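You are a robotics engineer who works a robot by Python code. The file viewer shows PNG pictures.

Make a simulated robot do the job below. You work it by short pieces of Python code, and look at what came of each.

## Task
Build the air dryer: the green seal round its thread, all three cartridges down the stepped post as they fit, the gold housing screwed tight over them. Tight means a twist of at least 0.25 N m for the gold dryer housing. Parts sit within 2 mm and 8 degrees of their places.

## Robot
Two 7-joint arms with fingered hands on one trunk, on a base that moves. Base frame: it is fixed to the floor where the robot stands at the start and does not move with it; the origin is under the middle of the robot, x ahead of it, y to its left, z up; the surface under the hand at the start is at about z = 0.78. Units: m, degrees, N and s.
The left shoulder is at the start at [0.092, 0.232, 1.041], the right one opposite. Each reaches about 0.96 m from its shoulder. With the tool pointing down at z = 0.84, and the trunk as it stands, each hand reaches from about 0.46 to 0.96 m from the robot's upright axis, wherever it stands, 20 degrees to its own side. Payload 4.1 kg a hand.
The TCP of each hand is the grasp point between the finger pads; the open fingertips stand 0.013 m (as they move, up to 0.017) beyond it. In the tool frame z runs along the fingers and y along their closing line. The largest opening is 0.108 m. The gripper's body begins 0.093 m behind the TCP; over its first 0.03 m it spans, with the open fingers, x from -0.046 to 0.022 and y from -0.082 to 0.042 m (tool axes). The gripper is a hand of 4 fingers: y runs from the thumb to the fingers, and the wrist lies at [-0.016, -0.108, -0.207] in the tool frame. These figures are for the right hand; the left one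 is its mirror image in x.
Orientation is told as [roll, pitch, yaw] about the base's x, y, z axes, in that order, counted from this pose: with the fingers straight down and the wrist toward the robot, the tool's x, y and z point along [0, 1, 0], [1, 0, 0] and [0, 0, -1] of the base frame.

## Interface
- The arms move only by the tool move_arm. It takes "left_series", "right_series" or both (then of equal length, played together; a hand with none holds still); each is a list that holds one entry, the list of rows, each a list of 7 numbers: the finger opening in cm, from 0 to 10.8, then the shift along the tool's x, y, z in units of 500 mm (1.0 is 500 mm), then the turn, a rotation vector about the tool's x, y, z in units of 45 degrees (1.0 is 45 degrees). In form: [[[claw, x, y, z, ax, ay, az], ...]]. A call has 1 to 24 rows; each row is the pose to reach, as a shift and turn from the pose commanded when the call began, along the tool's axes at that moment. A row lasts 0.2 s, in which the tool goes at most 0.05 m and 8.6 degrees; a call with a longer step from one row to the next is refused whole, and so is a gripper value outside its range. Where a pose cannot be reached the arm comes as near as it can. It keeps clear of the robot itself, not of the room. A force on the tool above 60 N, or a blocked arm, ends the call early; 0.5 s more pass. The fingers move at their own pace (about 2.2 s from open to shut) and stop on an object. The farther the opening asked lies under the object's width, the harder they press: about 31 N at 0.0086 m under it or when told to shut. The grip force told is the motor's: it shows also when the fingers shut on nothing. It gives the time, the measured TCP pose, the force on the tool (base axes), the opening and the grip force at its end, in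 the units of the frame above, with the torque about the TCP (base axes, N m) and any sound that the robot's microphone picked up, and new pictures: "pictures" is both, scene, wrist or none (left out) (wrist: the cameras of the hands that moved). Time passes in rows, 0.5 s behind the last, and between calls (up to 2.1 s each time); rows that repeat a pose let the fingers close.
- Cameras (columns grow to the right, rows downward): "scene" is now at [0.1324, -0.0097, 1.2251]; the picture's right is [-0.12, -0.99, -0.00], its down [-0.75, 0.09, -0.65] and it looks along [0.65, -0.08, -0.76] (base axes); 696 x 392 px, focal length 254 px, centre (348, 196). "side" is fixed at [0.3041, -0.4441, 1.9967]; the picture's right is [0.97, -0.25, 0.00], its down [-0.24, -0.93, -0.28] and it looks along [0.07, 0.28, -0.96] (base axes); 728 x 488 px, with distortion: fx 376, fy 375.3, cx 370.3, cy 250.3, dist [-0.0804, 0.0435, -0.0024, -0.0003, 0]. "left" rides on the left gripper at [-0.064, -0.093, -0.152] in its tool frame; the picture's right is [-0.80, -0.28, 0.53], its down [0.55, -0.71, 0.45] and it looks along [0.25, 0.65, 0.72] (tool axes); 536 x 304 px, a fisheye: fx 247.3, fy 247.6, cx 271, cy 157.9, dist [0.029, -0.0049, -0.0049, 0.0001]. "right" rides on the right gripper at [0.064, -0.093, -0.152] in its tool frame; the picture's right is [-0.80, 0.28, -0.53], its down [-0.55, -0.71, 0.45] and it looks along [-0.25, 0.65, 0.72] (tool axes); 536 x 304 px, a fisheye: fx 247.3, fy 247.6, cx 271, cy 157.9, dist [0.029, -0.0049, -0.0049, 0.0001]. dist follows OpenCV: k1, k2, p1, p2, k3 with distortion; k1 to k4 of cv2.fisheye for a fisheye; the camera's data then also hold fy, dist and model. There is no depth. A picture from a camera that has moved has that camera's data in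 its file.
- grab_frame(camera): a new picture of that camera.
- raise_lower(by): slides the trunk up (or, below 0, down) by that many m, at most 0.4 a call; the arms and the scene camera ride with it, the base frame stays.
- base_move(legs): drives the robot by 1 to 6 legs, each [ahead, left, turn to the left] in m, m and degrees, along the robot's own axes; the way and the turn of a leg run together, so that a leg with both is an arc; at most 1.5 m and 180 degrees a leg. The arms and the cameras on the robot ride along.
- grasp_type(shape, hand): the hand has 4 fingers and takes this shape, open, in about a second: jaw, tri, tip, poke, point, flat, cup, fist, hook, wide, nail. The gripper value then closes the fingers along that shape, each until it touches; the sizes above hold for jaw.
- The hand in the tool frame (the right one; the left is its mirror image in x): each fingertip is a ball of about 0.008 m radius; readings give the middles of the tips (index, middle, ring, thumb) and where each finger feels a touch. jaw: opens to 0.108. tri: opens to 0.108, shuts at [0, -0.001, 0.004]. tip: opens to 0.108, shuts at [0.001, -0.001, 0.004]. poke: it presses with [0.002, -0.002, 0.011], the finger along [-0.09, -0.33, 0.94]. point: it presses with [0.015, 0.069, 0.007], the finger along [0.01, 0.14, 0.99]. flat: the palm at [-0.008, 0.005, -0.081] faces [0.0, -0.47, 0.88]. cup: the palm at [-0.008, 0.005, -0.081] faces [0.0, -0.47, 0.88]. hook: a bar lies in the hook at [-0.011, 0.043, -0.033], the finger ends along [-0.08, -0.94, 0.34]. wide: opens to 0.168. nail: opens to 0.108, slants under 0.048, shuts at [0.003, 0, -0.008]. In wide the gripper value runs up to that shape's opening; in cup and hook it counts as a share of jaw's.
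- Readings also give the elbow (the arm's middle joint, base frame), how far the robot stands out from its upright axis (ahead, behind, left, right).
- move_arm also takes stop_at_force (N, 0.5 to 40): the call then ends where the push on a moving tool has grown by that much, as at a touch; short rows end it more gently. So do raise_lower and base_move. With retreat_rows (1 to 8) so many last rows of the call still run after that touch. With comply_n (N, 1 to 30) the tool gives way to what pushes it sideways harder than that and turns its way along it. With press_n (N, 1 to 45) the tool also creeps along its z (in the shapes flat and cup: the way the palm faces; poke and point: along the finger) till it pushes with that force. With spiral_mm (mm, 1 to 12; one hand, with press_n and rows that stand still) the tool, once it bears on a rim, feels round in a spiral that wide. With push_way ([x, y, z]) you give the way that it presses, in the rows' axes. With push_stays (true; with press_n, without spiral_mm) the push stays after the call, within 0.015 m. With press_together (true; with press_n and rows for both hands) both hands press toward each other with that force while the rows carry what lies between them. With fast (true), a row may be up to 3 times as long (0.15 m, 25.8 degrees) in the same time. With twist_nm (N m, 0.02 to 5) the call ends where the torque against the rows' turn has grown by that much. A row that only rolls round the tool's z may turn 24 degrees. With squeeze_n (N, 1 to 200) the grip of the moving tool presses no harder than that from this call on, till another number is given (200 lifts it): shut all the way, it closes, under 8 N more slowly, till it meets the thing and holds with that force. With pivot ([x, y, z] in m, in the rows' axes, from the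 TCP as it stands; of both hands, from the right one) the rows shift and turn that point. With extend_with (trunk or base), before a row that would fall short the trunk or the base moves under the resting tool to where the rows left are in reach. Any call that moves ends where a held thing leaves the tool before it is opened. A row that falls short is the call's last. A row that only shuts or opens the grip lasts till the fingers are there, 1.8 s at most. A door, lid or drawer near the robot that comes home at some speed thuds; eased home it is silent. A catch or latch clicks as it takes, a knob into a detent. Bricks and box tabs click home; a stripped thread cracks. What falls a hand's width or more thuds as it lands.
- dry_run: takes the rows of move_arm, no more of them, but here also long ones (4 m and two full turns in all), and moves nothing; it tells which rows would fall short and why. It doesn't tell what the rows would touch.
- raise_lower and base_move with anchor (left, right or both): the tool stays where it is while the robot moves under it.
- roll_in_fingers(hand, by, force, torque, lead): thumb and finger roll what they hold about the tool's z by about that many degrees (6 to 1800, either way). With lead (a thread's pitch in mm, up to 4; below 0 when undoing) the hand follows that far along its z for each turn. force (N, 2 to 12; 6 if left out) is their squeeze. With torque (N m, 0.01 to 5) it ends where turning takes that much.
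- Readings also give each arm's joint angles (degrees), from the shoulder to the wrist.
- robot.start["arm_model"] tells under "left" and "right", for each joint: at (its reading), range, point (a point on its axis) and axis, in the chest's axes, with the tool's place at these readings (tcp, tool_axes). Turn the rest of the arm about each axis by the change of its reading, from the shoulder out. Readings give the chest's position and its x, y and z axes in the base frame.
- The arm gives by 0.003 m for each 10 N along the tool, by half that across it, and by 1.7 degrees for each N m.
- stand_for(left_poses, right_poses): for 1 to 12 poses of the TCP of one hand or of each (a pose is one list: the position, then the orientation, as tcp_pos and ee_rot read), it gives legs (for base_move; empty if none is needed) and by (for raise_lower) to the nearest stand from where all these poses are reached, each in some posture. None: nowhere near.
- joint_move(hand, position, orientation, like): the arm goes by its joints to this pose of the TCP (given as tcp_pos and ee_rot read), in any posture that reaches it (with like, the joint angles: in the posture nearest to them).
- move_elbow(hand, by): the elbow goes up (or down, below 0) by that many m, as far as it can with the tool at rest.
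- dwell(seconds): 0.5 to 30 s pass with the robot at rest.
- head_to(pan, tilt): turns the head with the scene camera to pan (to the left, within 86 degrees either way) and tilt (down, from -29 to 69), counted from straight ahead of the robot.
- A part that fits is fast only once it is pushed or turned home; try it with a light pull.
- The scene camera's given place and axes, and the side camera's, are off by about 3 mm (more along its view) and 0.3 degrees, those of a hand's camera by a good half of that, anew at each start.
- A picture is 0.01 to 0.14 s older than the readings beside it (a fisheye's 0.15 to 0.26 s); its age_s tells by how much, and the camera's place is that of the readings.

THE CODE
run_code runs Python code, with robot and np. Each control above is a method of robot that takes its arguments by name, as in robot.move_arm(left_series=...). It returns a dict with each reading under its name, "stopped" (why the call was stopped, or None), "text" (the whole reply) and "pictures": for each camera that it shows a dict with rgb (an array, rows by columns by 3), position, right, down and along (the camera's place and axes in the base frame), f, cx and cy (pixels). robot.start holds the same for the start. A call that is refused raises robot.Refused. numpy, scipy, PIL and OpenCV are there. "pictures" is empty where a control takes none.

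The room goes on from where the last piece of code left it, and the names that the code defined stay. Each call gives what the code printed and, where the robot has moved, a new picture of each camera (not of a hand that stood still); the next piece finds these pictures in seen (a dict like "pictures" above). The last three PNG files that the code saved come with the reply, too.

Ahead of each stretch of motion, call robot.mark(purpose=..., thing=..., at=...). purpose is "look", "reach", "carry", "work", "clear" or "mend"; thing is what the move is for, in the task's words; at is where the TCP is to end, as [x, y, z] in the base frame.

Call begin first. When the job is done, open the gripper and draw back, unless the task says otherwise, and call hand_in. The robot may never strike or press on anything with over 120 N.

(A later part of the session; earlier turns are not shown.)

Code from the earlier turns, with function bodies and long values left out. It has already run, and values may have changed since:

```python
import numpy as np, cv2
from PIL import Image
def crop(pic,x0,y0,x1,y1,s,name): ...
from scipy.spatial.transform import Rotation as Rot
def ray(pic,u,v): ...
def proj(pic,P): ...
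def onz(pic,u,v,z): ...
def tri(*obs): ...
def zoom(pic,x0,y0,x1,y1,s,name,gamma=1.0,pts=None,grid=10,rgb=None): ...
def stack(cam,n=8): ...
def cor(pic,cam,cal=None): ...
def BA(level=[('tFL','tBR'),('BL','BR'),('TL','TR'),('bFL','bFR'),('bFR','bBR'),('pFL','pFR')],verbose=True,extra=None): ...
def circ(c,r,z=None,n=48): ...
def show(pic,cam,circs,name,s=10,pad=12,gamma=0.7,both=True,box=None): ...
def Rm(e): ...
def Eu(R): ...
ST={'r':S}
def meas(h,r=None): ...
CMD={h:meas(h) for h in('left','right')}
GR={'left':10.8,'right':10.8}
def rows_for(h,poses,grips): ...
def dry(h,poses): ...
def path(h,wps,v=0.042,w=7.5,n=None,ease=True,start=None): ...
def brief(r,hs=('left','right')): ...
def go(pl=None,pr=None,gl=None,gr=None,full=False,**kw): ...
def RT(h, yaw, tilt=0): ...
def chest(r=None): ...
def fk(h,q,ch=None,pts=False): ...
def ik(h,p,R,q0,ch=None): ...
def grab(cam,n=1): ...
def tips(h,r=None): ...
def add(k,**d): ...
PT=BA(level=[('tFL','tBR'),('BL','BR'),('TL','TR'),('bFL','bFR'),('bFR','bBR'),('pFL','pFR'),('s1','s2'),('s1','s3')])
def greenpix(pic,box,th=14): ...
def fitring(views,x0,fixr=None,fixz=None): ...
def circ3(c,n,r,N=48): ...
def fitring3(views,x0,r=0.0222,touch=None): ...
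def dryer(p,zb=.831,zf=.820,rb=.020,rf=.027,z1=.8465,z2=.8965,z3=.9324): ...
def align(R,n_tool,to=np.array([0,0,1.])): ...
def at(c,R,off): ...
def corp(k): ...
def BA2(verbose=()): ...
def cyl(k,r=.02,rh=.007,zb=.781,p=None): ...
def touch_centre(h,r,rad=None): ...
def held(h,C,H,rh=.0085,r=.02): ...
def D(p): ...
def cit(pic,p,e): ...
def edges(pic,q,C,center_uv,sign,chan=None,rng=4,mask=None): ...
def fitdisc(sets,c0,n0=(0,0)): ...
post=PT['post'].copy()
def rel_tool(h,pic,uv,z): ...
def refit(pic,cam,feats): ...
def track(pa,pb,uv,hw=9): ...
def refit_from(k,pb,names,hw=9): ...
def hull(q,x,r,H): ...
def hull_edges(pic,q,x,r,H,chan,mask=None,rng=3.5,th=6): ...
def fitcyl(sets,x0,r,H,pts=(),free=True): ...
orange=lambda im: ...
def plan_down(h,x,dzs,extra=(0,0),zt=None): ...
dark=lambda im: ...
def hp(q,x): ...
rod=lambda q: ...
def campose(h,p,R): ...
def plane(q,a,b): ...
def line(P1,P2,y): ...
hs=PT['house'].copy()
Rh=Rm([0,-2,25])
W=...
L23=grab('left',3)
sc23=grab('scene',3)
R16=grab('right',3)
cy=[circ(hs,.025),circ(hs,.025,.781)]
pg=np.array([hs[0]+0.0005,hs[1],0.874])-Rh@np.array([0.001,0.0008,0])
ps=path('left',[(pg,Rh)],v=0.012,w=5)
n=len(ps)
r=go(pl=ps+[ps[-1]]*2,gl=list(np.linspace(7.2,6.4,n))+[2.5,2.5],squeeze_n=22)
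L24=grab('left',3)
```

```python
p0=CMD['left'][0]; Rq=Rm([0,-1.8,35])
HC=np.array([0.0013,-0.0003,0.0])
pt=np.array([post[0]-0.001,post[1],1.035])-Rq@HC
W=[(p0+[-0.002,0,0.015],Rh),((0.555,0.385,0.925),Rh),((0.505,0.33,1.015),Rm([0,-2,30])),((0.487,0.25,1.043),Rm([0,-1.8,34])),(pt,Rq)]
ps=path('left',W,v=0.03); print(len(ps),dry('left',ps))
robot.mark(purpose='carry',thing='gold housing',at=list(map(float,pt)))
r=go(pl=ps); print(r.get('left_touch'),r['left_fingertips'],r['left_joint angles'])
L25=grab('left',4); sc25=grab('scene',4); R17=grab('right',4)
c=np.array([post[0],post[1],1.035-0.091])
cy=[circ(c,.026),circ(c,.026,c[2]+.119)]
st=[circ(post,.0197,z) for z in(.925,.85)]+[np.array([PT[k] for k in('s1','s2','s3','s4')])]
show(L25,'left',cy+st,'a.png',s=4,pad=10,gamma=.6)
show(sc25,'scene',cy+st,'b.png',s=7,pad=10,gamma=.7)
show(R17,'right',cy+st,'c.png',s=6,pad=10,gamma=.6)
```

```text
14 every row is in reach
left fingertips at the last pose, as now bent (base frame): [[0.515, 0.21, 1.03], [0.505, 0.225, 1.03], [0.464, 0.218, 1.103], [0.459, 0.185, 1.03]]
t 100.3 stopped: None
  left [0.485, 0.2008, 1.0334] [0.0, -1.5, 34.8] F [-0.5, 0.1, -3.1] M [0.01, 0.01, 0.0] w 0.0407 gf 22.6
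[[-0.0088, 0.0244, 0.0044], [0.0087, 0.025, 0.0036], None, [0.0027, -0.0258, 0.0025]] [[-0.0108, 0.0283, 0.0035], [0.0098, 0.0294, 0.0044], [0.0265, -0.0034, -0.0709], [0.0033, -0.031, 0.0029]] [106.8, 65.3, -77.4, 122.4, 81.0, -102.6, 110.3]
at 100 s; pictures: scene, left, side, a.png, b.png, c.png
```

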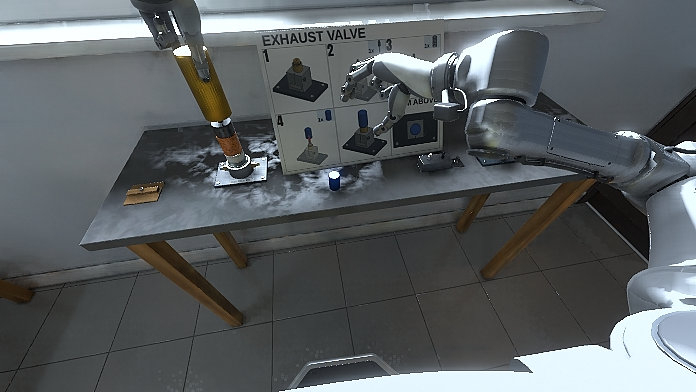

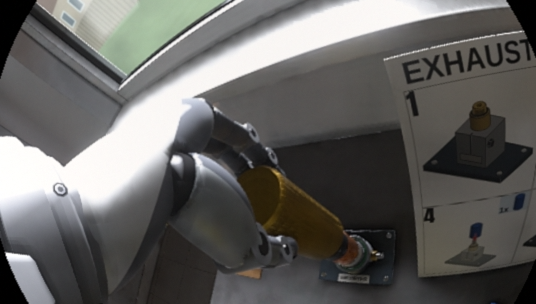

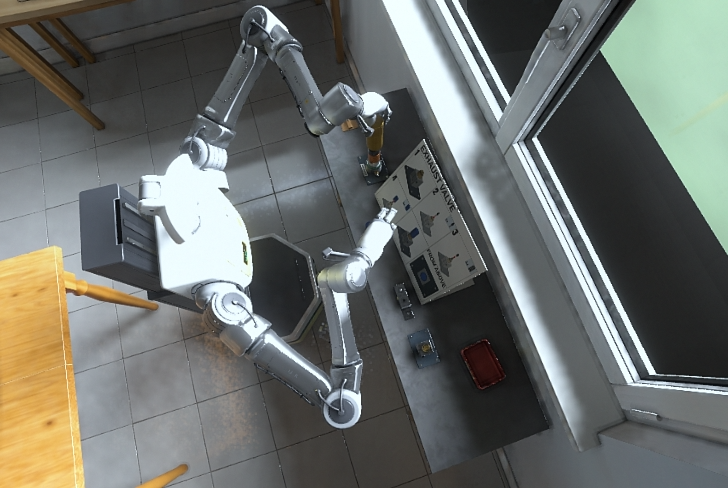

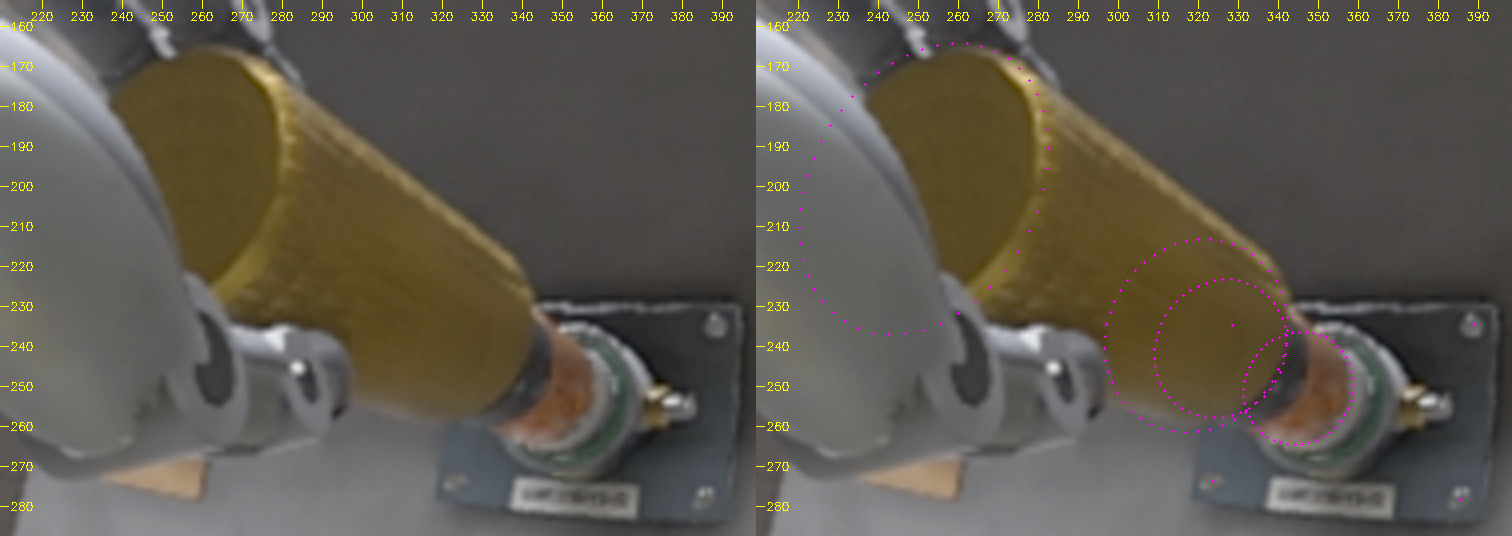

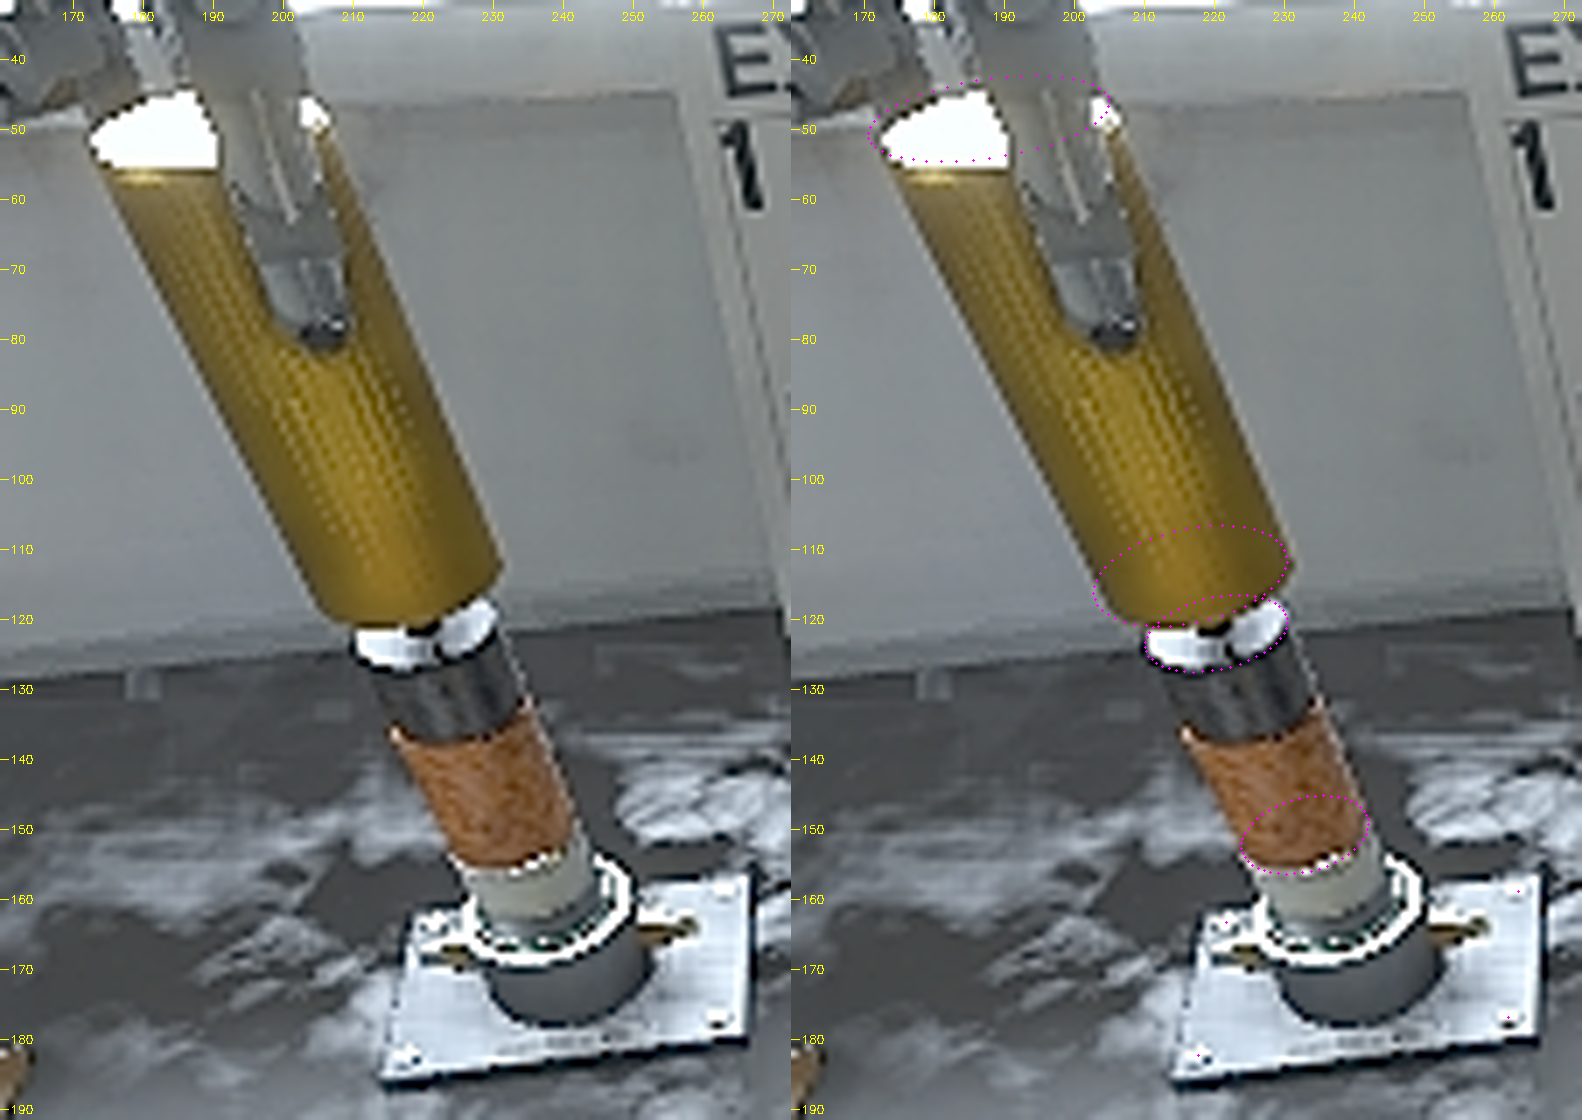

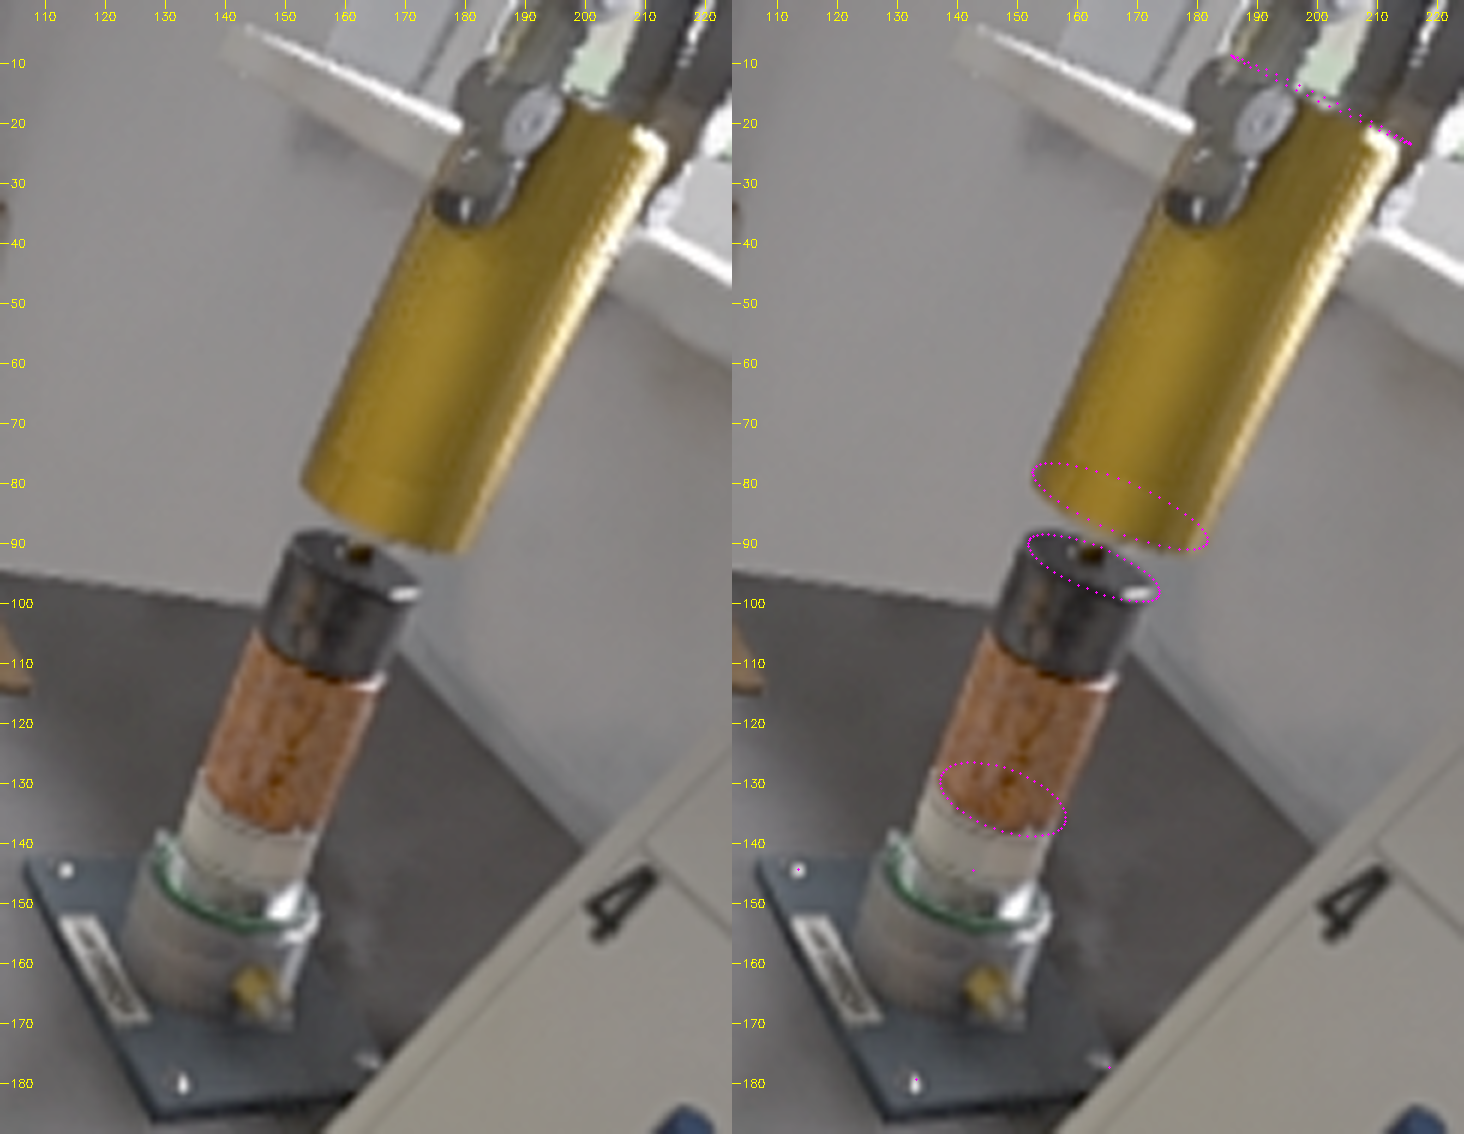

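```python
qS=refit_from('sc13',sc25,['s1','s2','pFL','pFR'],6)
qR=refit(R17,'right',[('s1',(113.4,144.6)),('s2',(132.9,180)),('s4',(163.9,176)),('post',(162.5,90.4))])
qL=refit(L25,'left',[('s1',(323.2,274.2)),('s2',(385.6,277.7)),('s4',(388.6,234.8)),((post[0],post[1],0.831),proj(cor(L25,'left'),[post[0],post[1],.831])[0]+[0,0.0])][:3])
x=np.array([post[0],post[1],0.943,0,0])
for it in range(2):
    EL=hull_edges(L25,qL,x,.0255,.119,orange,lambda e:(e[0]>288 and e[1]<235) or (e[0]>299 and e[1]>=235) or (242<e[0]<262 and e[1]<180),rng=3.5,th=3)
    ES=hull_edges(sc25,qS,x,.0255,.119,orange,lambda e:e[1]>58,rng=2.5,th=5)
    ER=hull_edges(R17,qR,x,.0255,.119,orange,lambda e:e[1]>40,rng=3,th=5)
    x,e=fitcyl([(qL,EL,1),(qS,ES,0.8),(qR,ER,1)],x,.0255,.119); print(x,e)
print('bottom-post',x[:3]-post,'tilt',np.degrees(x[3:5]))
# the same fit on the orange cartridge as a check of the references
y=np.array([post[0],post[1],0.850,0,0])
ES2=hull_edges(sc25,qS,y,.0197,.048,orange,lambda e:138<e[1]<157,rng=2.5); ER2=hull_edges(R17,qR,y,.0197,.048,orange,lambda e:113<e[1]<140,rng=2.5); EL2=hull_edges(L25,qL,y,.0197,.048,orange,lambda e:e[0]>348 or e[1]>260,rng=2.5)
y,e=fitcyl([(qS,ES2,.8),(qR,ER2,1),(qL,EL2,1)],y,.0197,.048); print('orange',y[:3]-post,np.degrees(y[3:5]),e)
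ims=[zoom(L25,230,155,395,290,5,None,.6,pts=np.vstack([EL,EL2,proj(qL,circ(post,.028,.819))])),zoom(R17,120,30,220,165,5,None,.6,pts=np.vstack([ER,ER2,proj(qR,circ(post,.028,.819))]))]
Image.fromarray(np.concatenate(ims,1)).save('a.png')
```

```text
s1 [-1.75 -1.  ] 0.96   s2 [-1.5 -1. ] 0.96   pFL [-1.75 -1.  ] 0.96   pFR [-1.5 -1. ] 0.96
[ 0.4871  0.2002  0.943  -0.0195 -0.0027  0.0256  0.1176] 0.23813328655401778
[ 0.4871  0.2002  0.9431 -0.0199 -0.0027  0.0256  0.1175] 0.22123894094658214
bottom-post [ 0.0025 -0.001   0.0117] tilt [-1.1383 -0.1539]
orange [ 0.0007  0.0009 -0.0789] [-2.1249 -2.6143] 0.205287801780393
at 100 s; pictures: a.png
```

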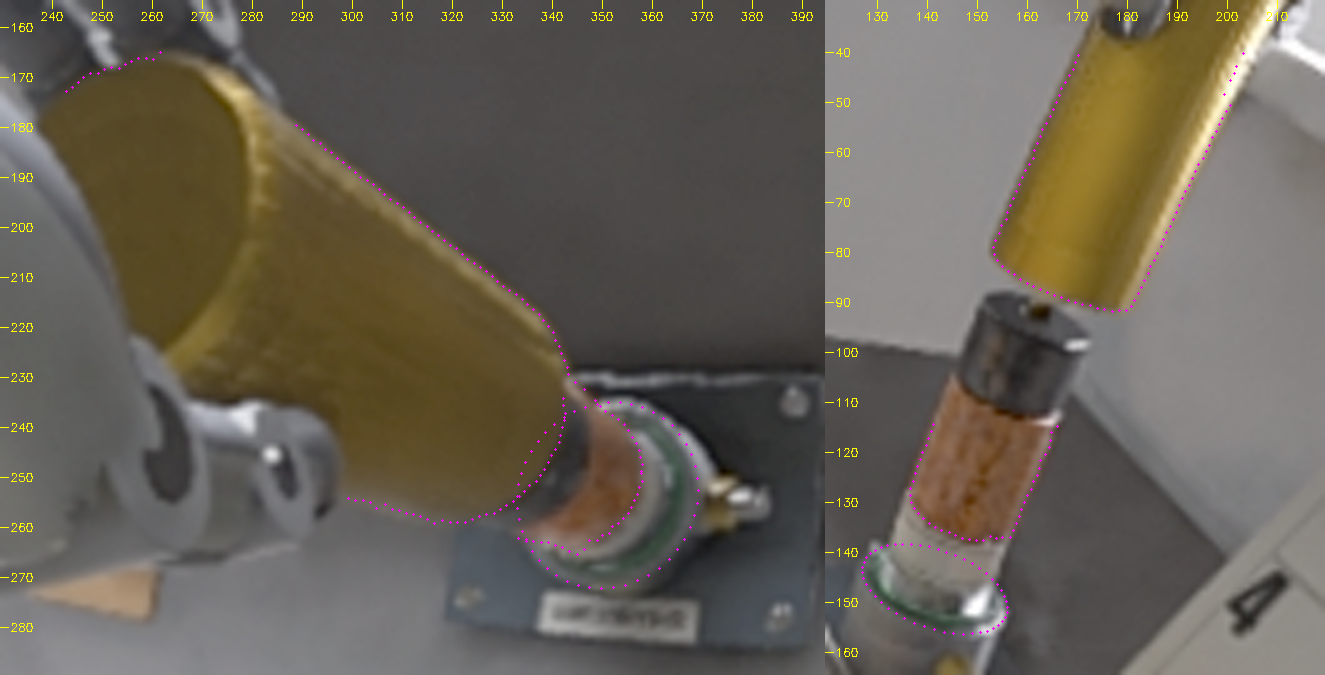

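```python
ps,Rn=plan_down('left',x,[0.002,0.007,0.013,0.019,0.028,0.04,0.055,0.07,0.085,0.097,0.105,0.111,0.116,0.12,0.124])
print(Eu(Rn),dry('left',ps))
robot.mark(purpose='carry',thing='gold housing',at=list(map(float,ps[-1][0])))
z0=ST['r']['left_tcp_pos'][2]; zb0=x[2]
r=go(pl=ps,stop_at_force=4); print(r.get('left_touch'),'bottom z ~',zb0-(z0-r['left_tcp_pos'][2]))
L26=grab('left',3); sc26=grab('scene',3); R18=grab('right',3)
zoom(R18,105,55,205,190,8,'a.png',0.6); zoom(L26,230,155,400,290,6,'b.png',0.6)
```

```text
[ 0.5268 -0.7794 34.9881] every row is in reach
left fingertips at the last pose, as now bent (base frame): [[0.513, 0.21, 0.906], [0.503, 0.227, 0.906], [0.466, 0.221, 0.981], [0.457, 0.187, 0.906]]
time: 105.9
left_tcp_pos: [0.4845, 0.2007, 0.9186]
left_ee_rot: [0.8, -0.9, 34.7]
left_force: [-2.1, -2.1, -2.2]
left_moment: [0.04, -0.06, 0.0]
left_width: 0.0403
left_finger_force: 22.3
left_shape: tri
left_fingertips: [[-0.0093, 0.0264, 0.0042], [0.0091, 0.0292, 0.0041], [0.0265, -0.0034, -0.0709], [0.0025, -0.0319, 0.0026]]
left_touch: [[-0.0079, 0.023, 0.0045], [0.009, 0.0236, 0.0035], -, [0.0026, -0.0274, 0.0031]]
left_joint angles: [96.6, 63.9, -82.9, 128.5, 70.0, -98.0, 117.8]
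left_elbow: [0.2524, 0.4663, 1.1472]
right_tcp_pos: [0.427, -0.0815, 0.9598]
right_ee_rot: [7.6, -29.8, 37.9]
right_force: [-0.3, -0.6, -0.3]
right_moment: [-0.04, 0.0, 0.0]
right_width: 0.0698
right_finger_force: 0.1
right_shape: tri
right_fingertips: [[0.0105, 0.0422, 0.0035], [-0.0102, 0.0426, 0.004], [-0.0271, -0.0081, -0.0597], [-0.0048, -0.043, 0.0037]]
right_joint angles: [50.4, 62.9, -38.1, 143.5, 43.8, -56.4, 57.0]
right_elbow: [0.2025, -0.5317, 0.9432]
left joints allow a turn about the tool's z of: [270.0, -110.0]
trunk travel left (down, up): [-0.519, 0.421]
robot x, y, heading: [-0.1191, 0.002, 0.2]
stands out: [0.661, 0.289, 0.541, 0.611]
chest position: [-0.1168, -0.0001, 1.0115]
chest axes: [[1.0, 0.0019, -0.0039], [-0.0019, 1.0, 0.0004], [0.0039, -0.0004, 1.0]]
head pan, tilt: [-6.6, 49.1]
stopped in row 14 (left hand): the force on the tool changed by as much as was asked; the commanded pose now lies on the row's line, as far along as the tool got
[[-0.0079, 0.023, 0.0045], [0.009, 0.0236, 0.0035], None, [0.0026, -0.0274, 0.0031]] bottom z ~ 0.8283002901452895
at 106 s; pictures: scene, left, side, a.png, b.png
```

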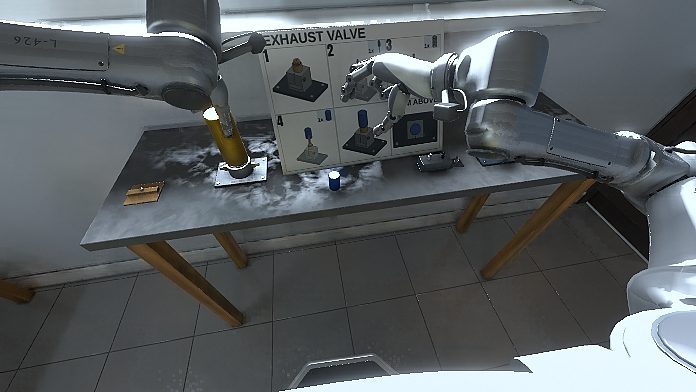

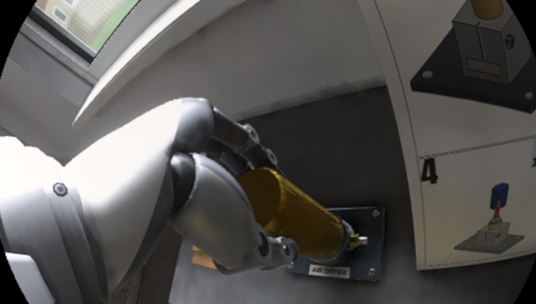

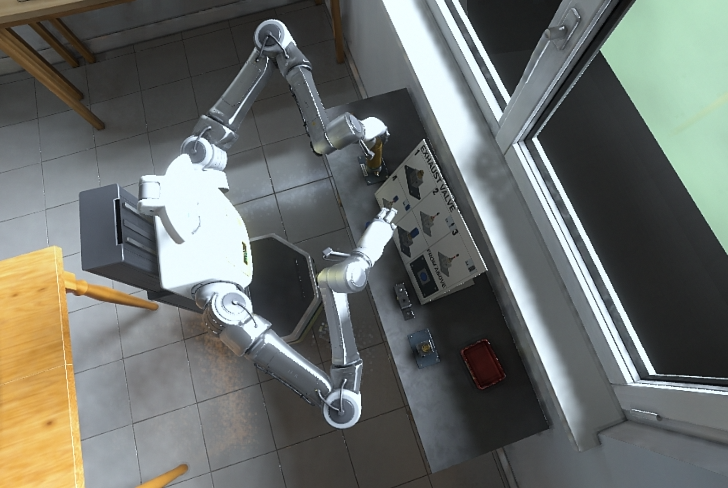

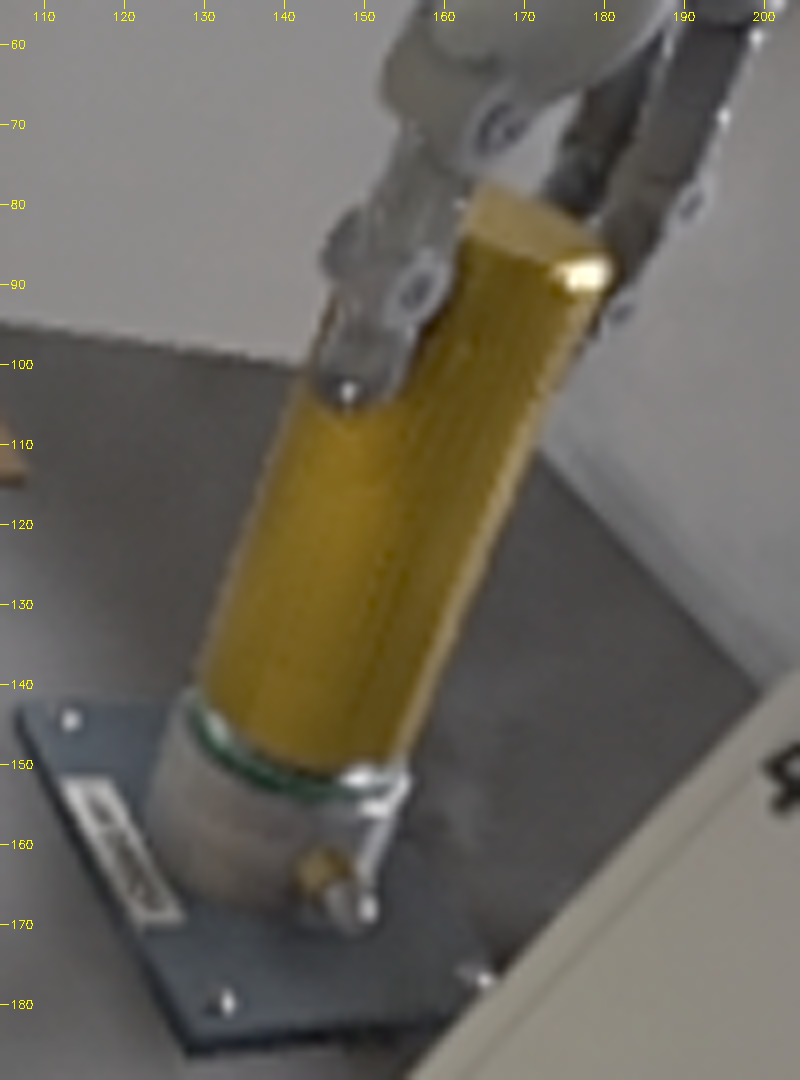

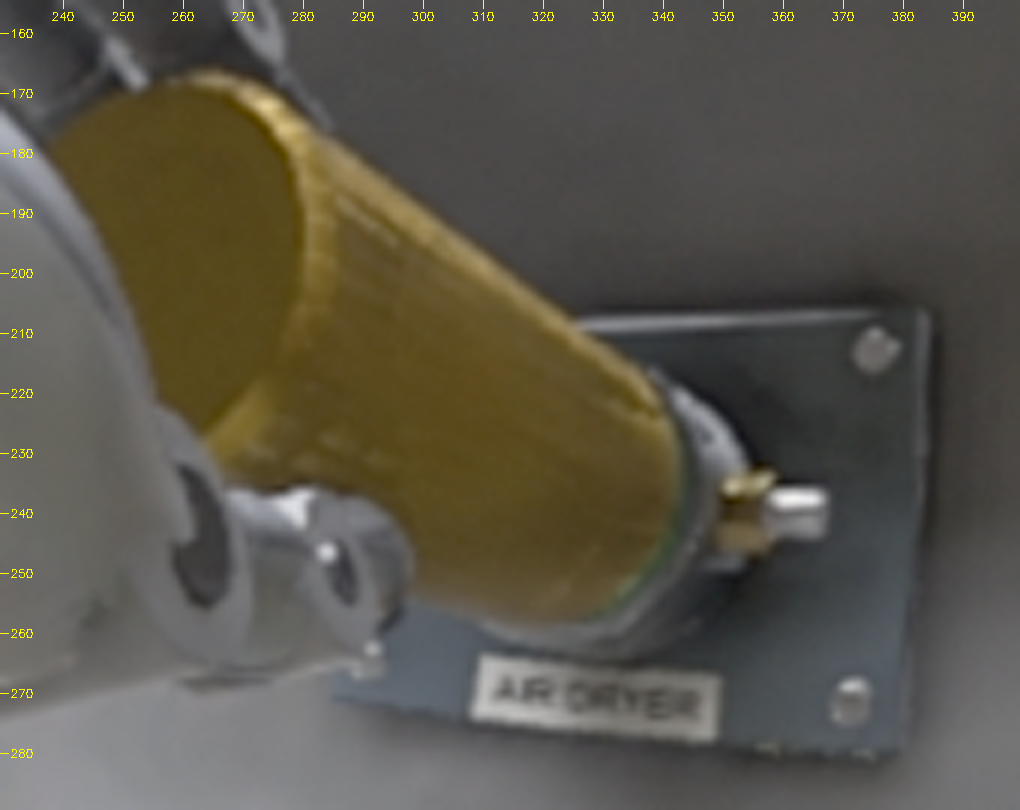

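```python
def fit_house(Lp,Sp,Rp_,zb=0.828,featsL=None):
    qS=refit_from('sc13',Sp,['s1','s2','pFL','pFR'],6)
    F=[]
    for n,uv in(('s1',(113.4,144.6)),('s2',(132.9,180)),('s4',(163.9,176))):
        u2,s_=track(R17,Rp_,uv,6); F.append((n,u2))
    qR=refit(Rp_,'right',F)
    x=np.array([post[0],post[1],zb,0,0]); sets=[]
    for it in range(2):
        ES=hull_edges(Sp,qS,x,.0256,.1175,orange,lambda e:e[1]>122,rng=2.5,th=6)
        ER=hull_edges(Rp_,qR,x,.0256,.1175,orange,lambda e:e[1]>104,rng=3,th=5)
        sets=[(qS,ES,0.8),(qR,ER,1)]
        if featsL:
            qL=refit(Lp,'left',featsL); sets.append((qL,hull_edges(Lp,qL,x,.0256,.1175,orange,lambda e:(e[0]>288 and e[1]<235) or (e[0]>302 and e[1]>=235) or (242<e[0]<262 and e[1]<180),rng=3.5,th=3),1))
        x,e=fitcyl(sets,x,.0256,.1175)
    print('bottom',x[:3],'off',(x[:2]-post[:2])*1000,'tilt',np.degrees(x[3:5]),e); return x,qR
x,qR=fit_house(L26,sc26,R18,featsL=[('s2',(371.3,271.5)),('s4',(375.3,212.8))])
print(touch_centre('left',r))
def stroke(deg,step=8,axis_xy=None,shift=(0,0),dz=0):
    p0,Rc=CMD['left']; c=np.array([*axis_xy,p0[2]]); n=int(np.ceil(abs(deg)/step))+1
    k=np.arange(n)+.5; v=np.minimum(1,np.minimum(k,n-k)/1.0); u=np.cumsum(v)/v.sum(); out=[]
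    for s in u:
        Z=Rot.from_euler('z',deg*s,degrees=True).as_matrix()
        out.append((c+Z@(p0-c)+np.array([*shift,0])*min(1,s*6)+[0,0,dz*s],Z@Rc))
    return out
p0,Rc=CMD['left']; cxy=(p0+Rc@np.array([0.0015,-0.0015,0.004]))[:2]; print(cxy)
ps=stroke(-165,8,cxy,shift=(-0.0007,-0.0007)); print(len(ps),dry('left',ps))
q=np.array(r['left_joint angles'])
for p,R in ps[::3]:
    q,e,m=ik('left',p,R,q); J=fk('left',q,pts=True)[2]; print(round(Eu(R)[2]),q.round(),'elbow',J[3].round(2),'wrist',J[5].round(2))
```

```text
s1 [-1.75 -1.  ] 0.96   s2 [-1.5 -1. ] 0.97   pFL [-1.75 -1.  ] 0.95   pFR [-1.5 -1. ] 0.97
bottom [0.485  0.2014 0.8287] off [0.4888 0.1728] tilt [-0.7388 -1.0852] 0.289309482875141
[ 0.0014 -0.0014  0.0261]
[0.4824 0.2012]
22 every row is in reach
left fingertips at the last pose, as now bent (base frame): [[0.455, 0.187, 0.916], [0.468, 0.174, 0.916], [0.503, 0.189, 0.991], [0.502, 0.224, 0.916]]
31 [107.  65. -97. 129.  71. -87. 117.] elbow [0.24 0.46 1.19] wrist [0.38 0.15 1.12]
7 [ 97.  72. -87. 131.  64. -77.  93.] elbow [0.22 0.5  1.15] wrist [0.37 0.2  1.12]
-16 [ 86.  76. -75. 130.  67. -65.  65.] elbow [0.2  0.53 1.12] wrist [0.38 0.24 1.12]
-40 [ 78.  76. -64. 125.  82. -58.  32.] elbow [0.19 0.54 1.09] wrist [0.4  0.28 1.12]
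-64 [ 73.  73. -54. 117. 102. -61.  -3.] elbow [0.2  0.54 1.07] wrist [0.44 0.3  1.12]
-87 [ 72.  67. -48. 106. 116. -74. -33.] elbow [0.23 0.52 1.05] wrist [0.49 0.31 1.12]
-111 [ 78.  62. -53.  95. 128. -86. -58.] elbow [0.25 0.49 1.06] wrist [0.53 0.3  1.12]
-130 [ 86.  59. -63.  86. 135. -95. -78.] elbow [0.27 0.46 1.09] wrist [0.56 0.28 1.12]
at 106 s; pictures: scene, side
```

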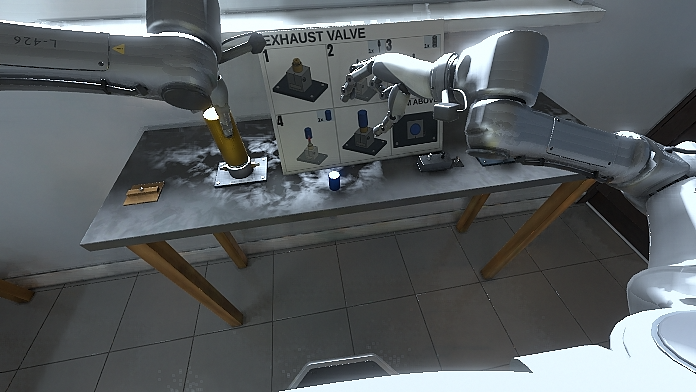

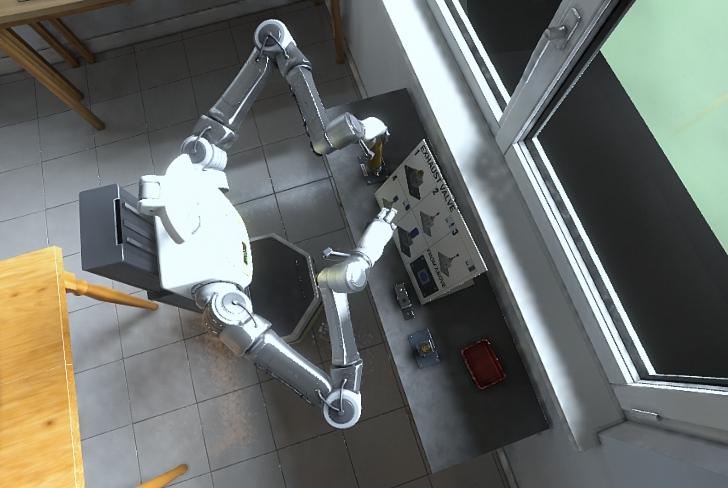

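```python
robot.mark(purpose='work',thing='gold housing',at=list(map(float,ps[-1][0])))
r=go(pl=ps,press_n=4,twist_nm=0.3,squeeze_n=16,full=True)
L27=grab('left',3); sc27=grab('scene',3); R19=grab('right',3)
Image.fromarray(np.concatenate([zoom(R18,115,115,175,175,11,None,0.6),zoom(R19,115,115,175,175,11,None,0.6)],1)).save('a.png')
```

```text
time: 110.8
left_tcp_pos: [0.4802, 0.2019, 0.9193]
left_ee_rot: [0.8, -1.3, -129.9]
left_force: [1.1, 2.5, 2.2]
left_moment: [0.02, 0.01, 0.06]
left_width: 0.0435
left_finger_force: 16.2
left_shape: tri
left_fingertips: [[-0.0097, 0.0286, 0.0045], [0.0091, 0.0292, 0.0041], [0.0265, -0.0034, -0.0709], [0.0025, -0.0319, 0.0026]]
left_touch: [[-0.0077, 0.0237, 0.0041], [0.0091, 0.0238, 0.0041], -, [0.0027, -0.0269, 0.0034]]
left_joint angles: [81.9, 58.4, -56.4, 87.6, 132.8, -97.0, -75.3]
left_elbow: [0.2775, 0.4671, 1.0735]
right_tcp_pos: [0.4277, -0.0809, 0.9598]
right_ee_rot: [7.5, -29.9, 37.9]
right_force: [-0.4, -0.1, 0.0]
right_moment: [-0.04, 0.01, -0.02]
right_width: 0.0698
right_finger_force: 0.0
right_shape: tri
right_fingertips: [[0.0105, 0.0422, 0.0035], [-0.0102, 0.0426, 0.004], [-0.0271, -0.0081, -0.0597], [-0.0048, -0.043, 0.0037]]
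right_joint angles: [50.4, 63.0, -38.1, 143.5, 43.8, -56.4, 57.0]
right_elbow: [0.2025, -0.5317, 0.9432]
left joints allow a turn about the tool's z of: [100.0, -230.0]
trunk travel left (down, up): [-0.519, 0.421]
robot x, y, heading: [-0.1191, 0.0021, 0.2]
stands out: [0.745, 0.289, 0.541, 0.61]
chest position: [-0.1178, 0.0002, 1.012]
chest axes: [[1.0, 0.0019, -0.0041], [-0.0019, 1.0, -0.0004], [0.0041, 0.0004, 1.0]]
head pan, tilt: [-6.6, 49.1]
at 111 s; pictures: scene, left, side, a.png
```

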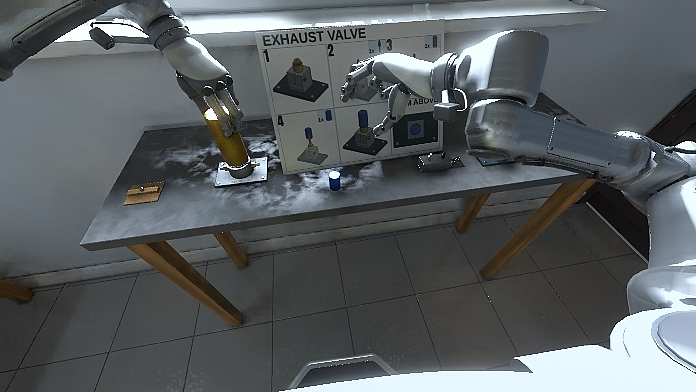

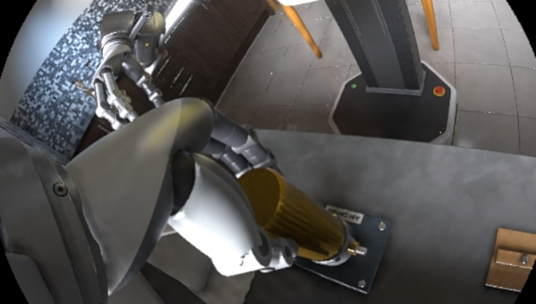

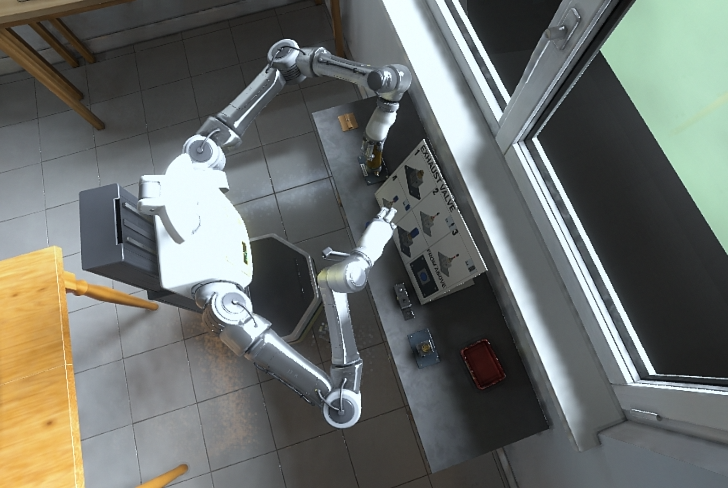

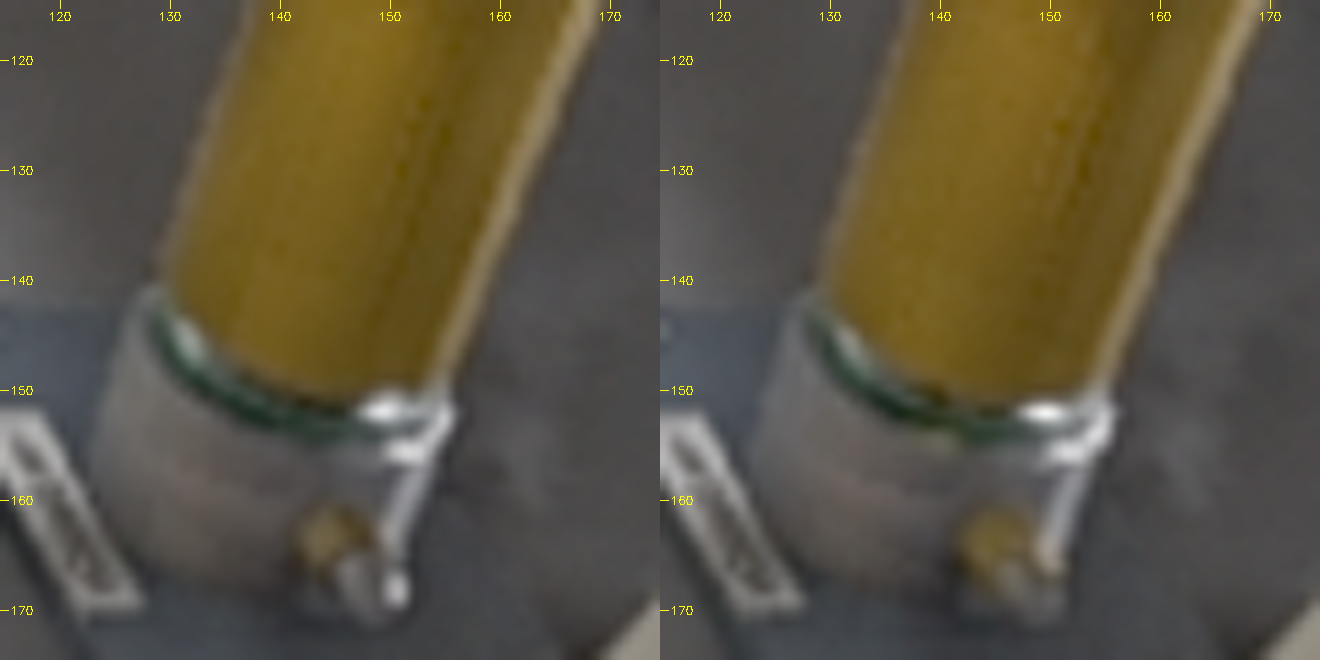

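```python
def regrip(to_yaw=35,sq=16):
    p0,Rc=CMD['left']; cxy=(p0+Rc@np.array([0.0014,-0.0010,0.004]))[:2]
    deg=to_yaw-Eu(Rc)[2]
    ps=stroke(deg,8.3,cxy); n=len(ps)
    robot.mark(purpose='reach',thing='gold housing',at=list(map(float,ps[-1][0])))
    g=[6.6]+[7.2]*(n-3)+[6.9,6.6,6.2]+[2.5]
    r=go(pl=[(p0,Rc)]+ps+[ps[-1]],gl=g,squeeze_n=sq)
    print(r.get('left_touch'),touch_centre('left',r)); return r
def turn(deg,step=8,tw=0.3,sq=16,press=4,shift=(0,0)):
    p0,Rc=CMD['left']; tc=touch_centre('left',ST['r']); cxy=(p0+Rc@np.array([tc[0],tc[1],0.004]))[:2]
    ps=stroke(deg,step,cxy,shift=shift)
    robot.mark(purpose='work',thing='gold housing',at=list(map(float,ps[-1][0])))
    r=go(pl=ps,press_n=press,twist_nm=tw,squeeze_n=sq); return r
r=regrip()
R20=grab('right',3)
if r['stopped'] is None:
    r=turn(-165)
R21=grab('right',3)
Image.fromarray(np.concatenate([zoom(p_,120,125,165,165,11,None,0.6) for p_ in(R18,R20,R21)],1)).save('a.png')
```

```text
t 118.5 stopped: None
  left [0.484, 0.1996, 0.9181] [0.7, -1.5, 34.9] F [0.3, -0.2, 0.3] M [-0.02, -0.02, -0.01] w 0.0424 gf 16.0
[[-0.0078, 0.0245, 0.0045], [0.008, 0.0249, 0.0042], None, [0.0031, -0.0249, 0.0027]] [0.0007 0.0005 0.0255]
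t 123.4 stopped: None
  left [0.4807, 0.2019, 0.9171] [1.2, -1.3, -130.2] F [-4.1, 1.6, 4.0] M [-0.02, 0.01, 0.04] w 0.0426 gf 15.8
at 123 s; pictures: scene, side, a.png
```

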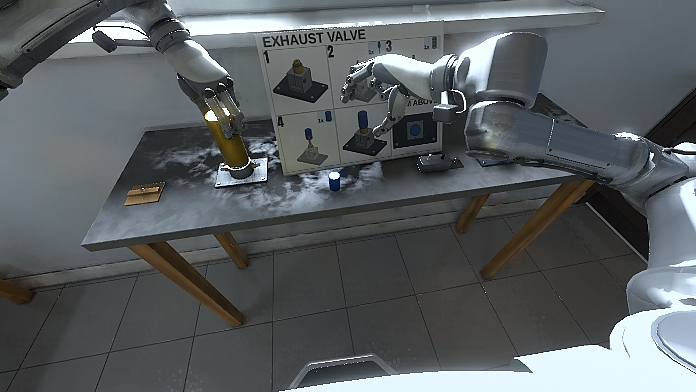

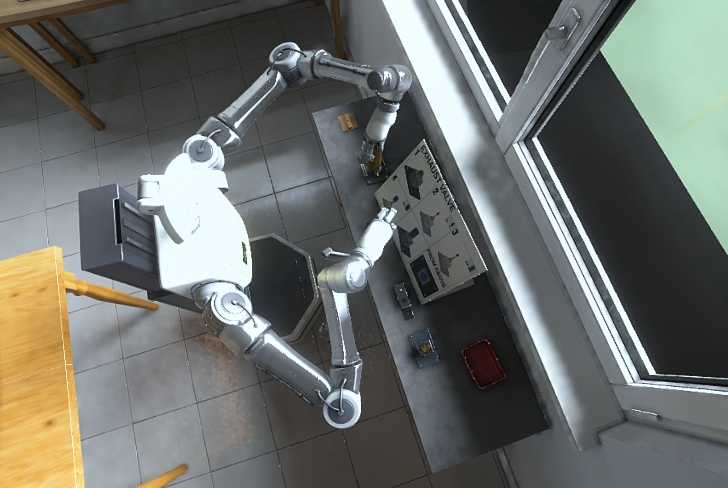

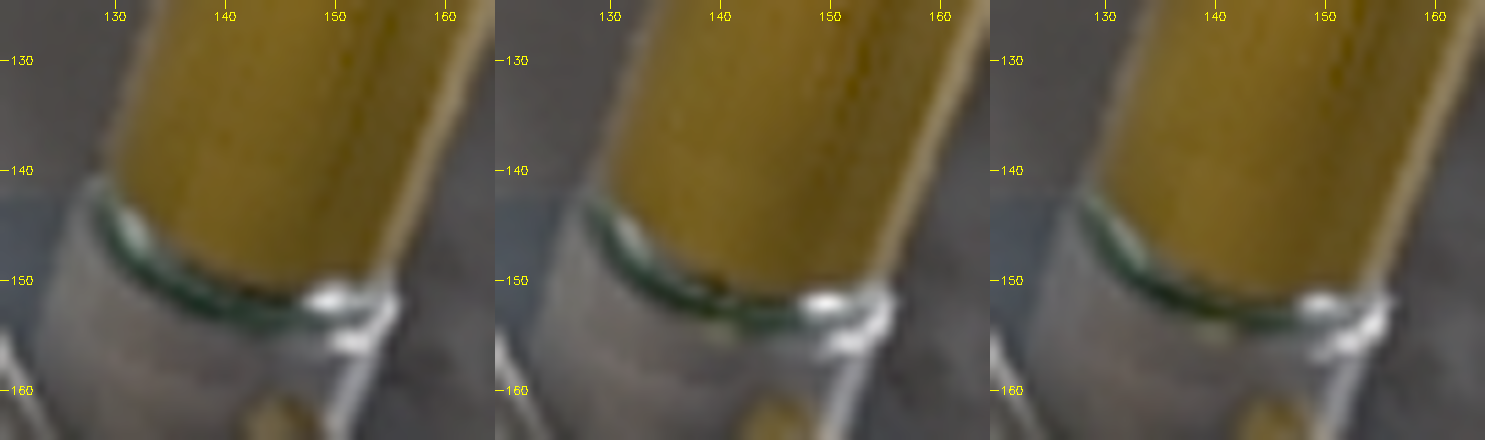

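```python
r=regrip()
L28=grab('left',3)
if r['stopped'] is None:
    r=turn(-165,tw=0.2)
R22=grab('right',3)
Image.fromarray(np.concatenate([zoom(p_,120,125,165,165,11,None,0.6) for p_ in(R18,R21,R22)],1)).save('a.png')
Image.fromarray(np.concatenate([zoom(p_,300,200,370,275,9,None,0.6) for p_ in(L26,L28)],1)).save('b.png')
```

```text
t 131.5 stopped: None
  left [0.4867, 0.2015, 0.9138] [1.6, -1.0, 35.2] F [-1.7, 0.5, 0.1] M [-0.01, 0.01, -0.02] w 0.0437 gf 16.4
[[-0.0068, 0.0213, 0.0037], [0.0092, 0.0209, 0.0038], None, [0.0021, -0.0289, 0.0024]] [ 0.0006 -0.0033  0.0257]
t 136.5 stopped: None
  left [0.4795, 0.1998, 0.9141] [1.0, -1.3, -129.7] F [-7.2, 6.1, 4.8] M [0.01, 0.02, 0.04] w 0.0423 gf 16.2
at 137 s; pictures: scene, left, side, a.png, b.png
```

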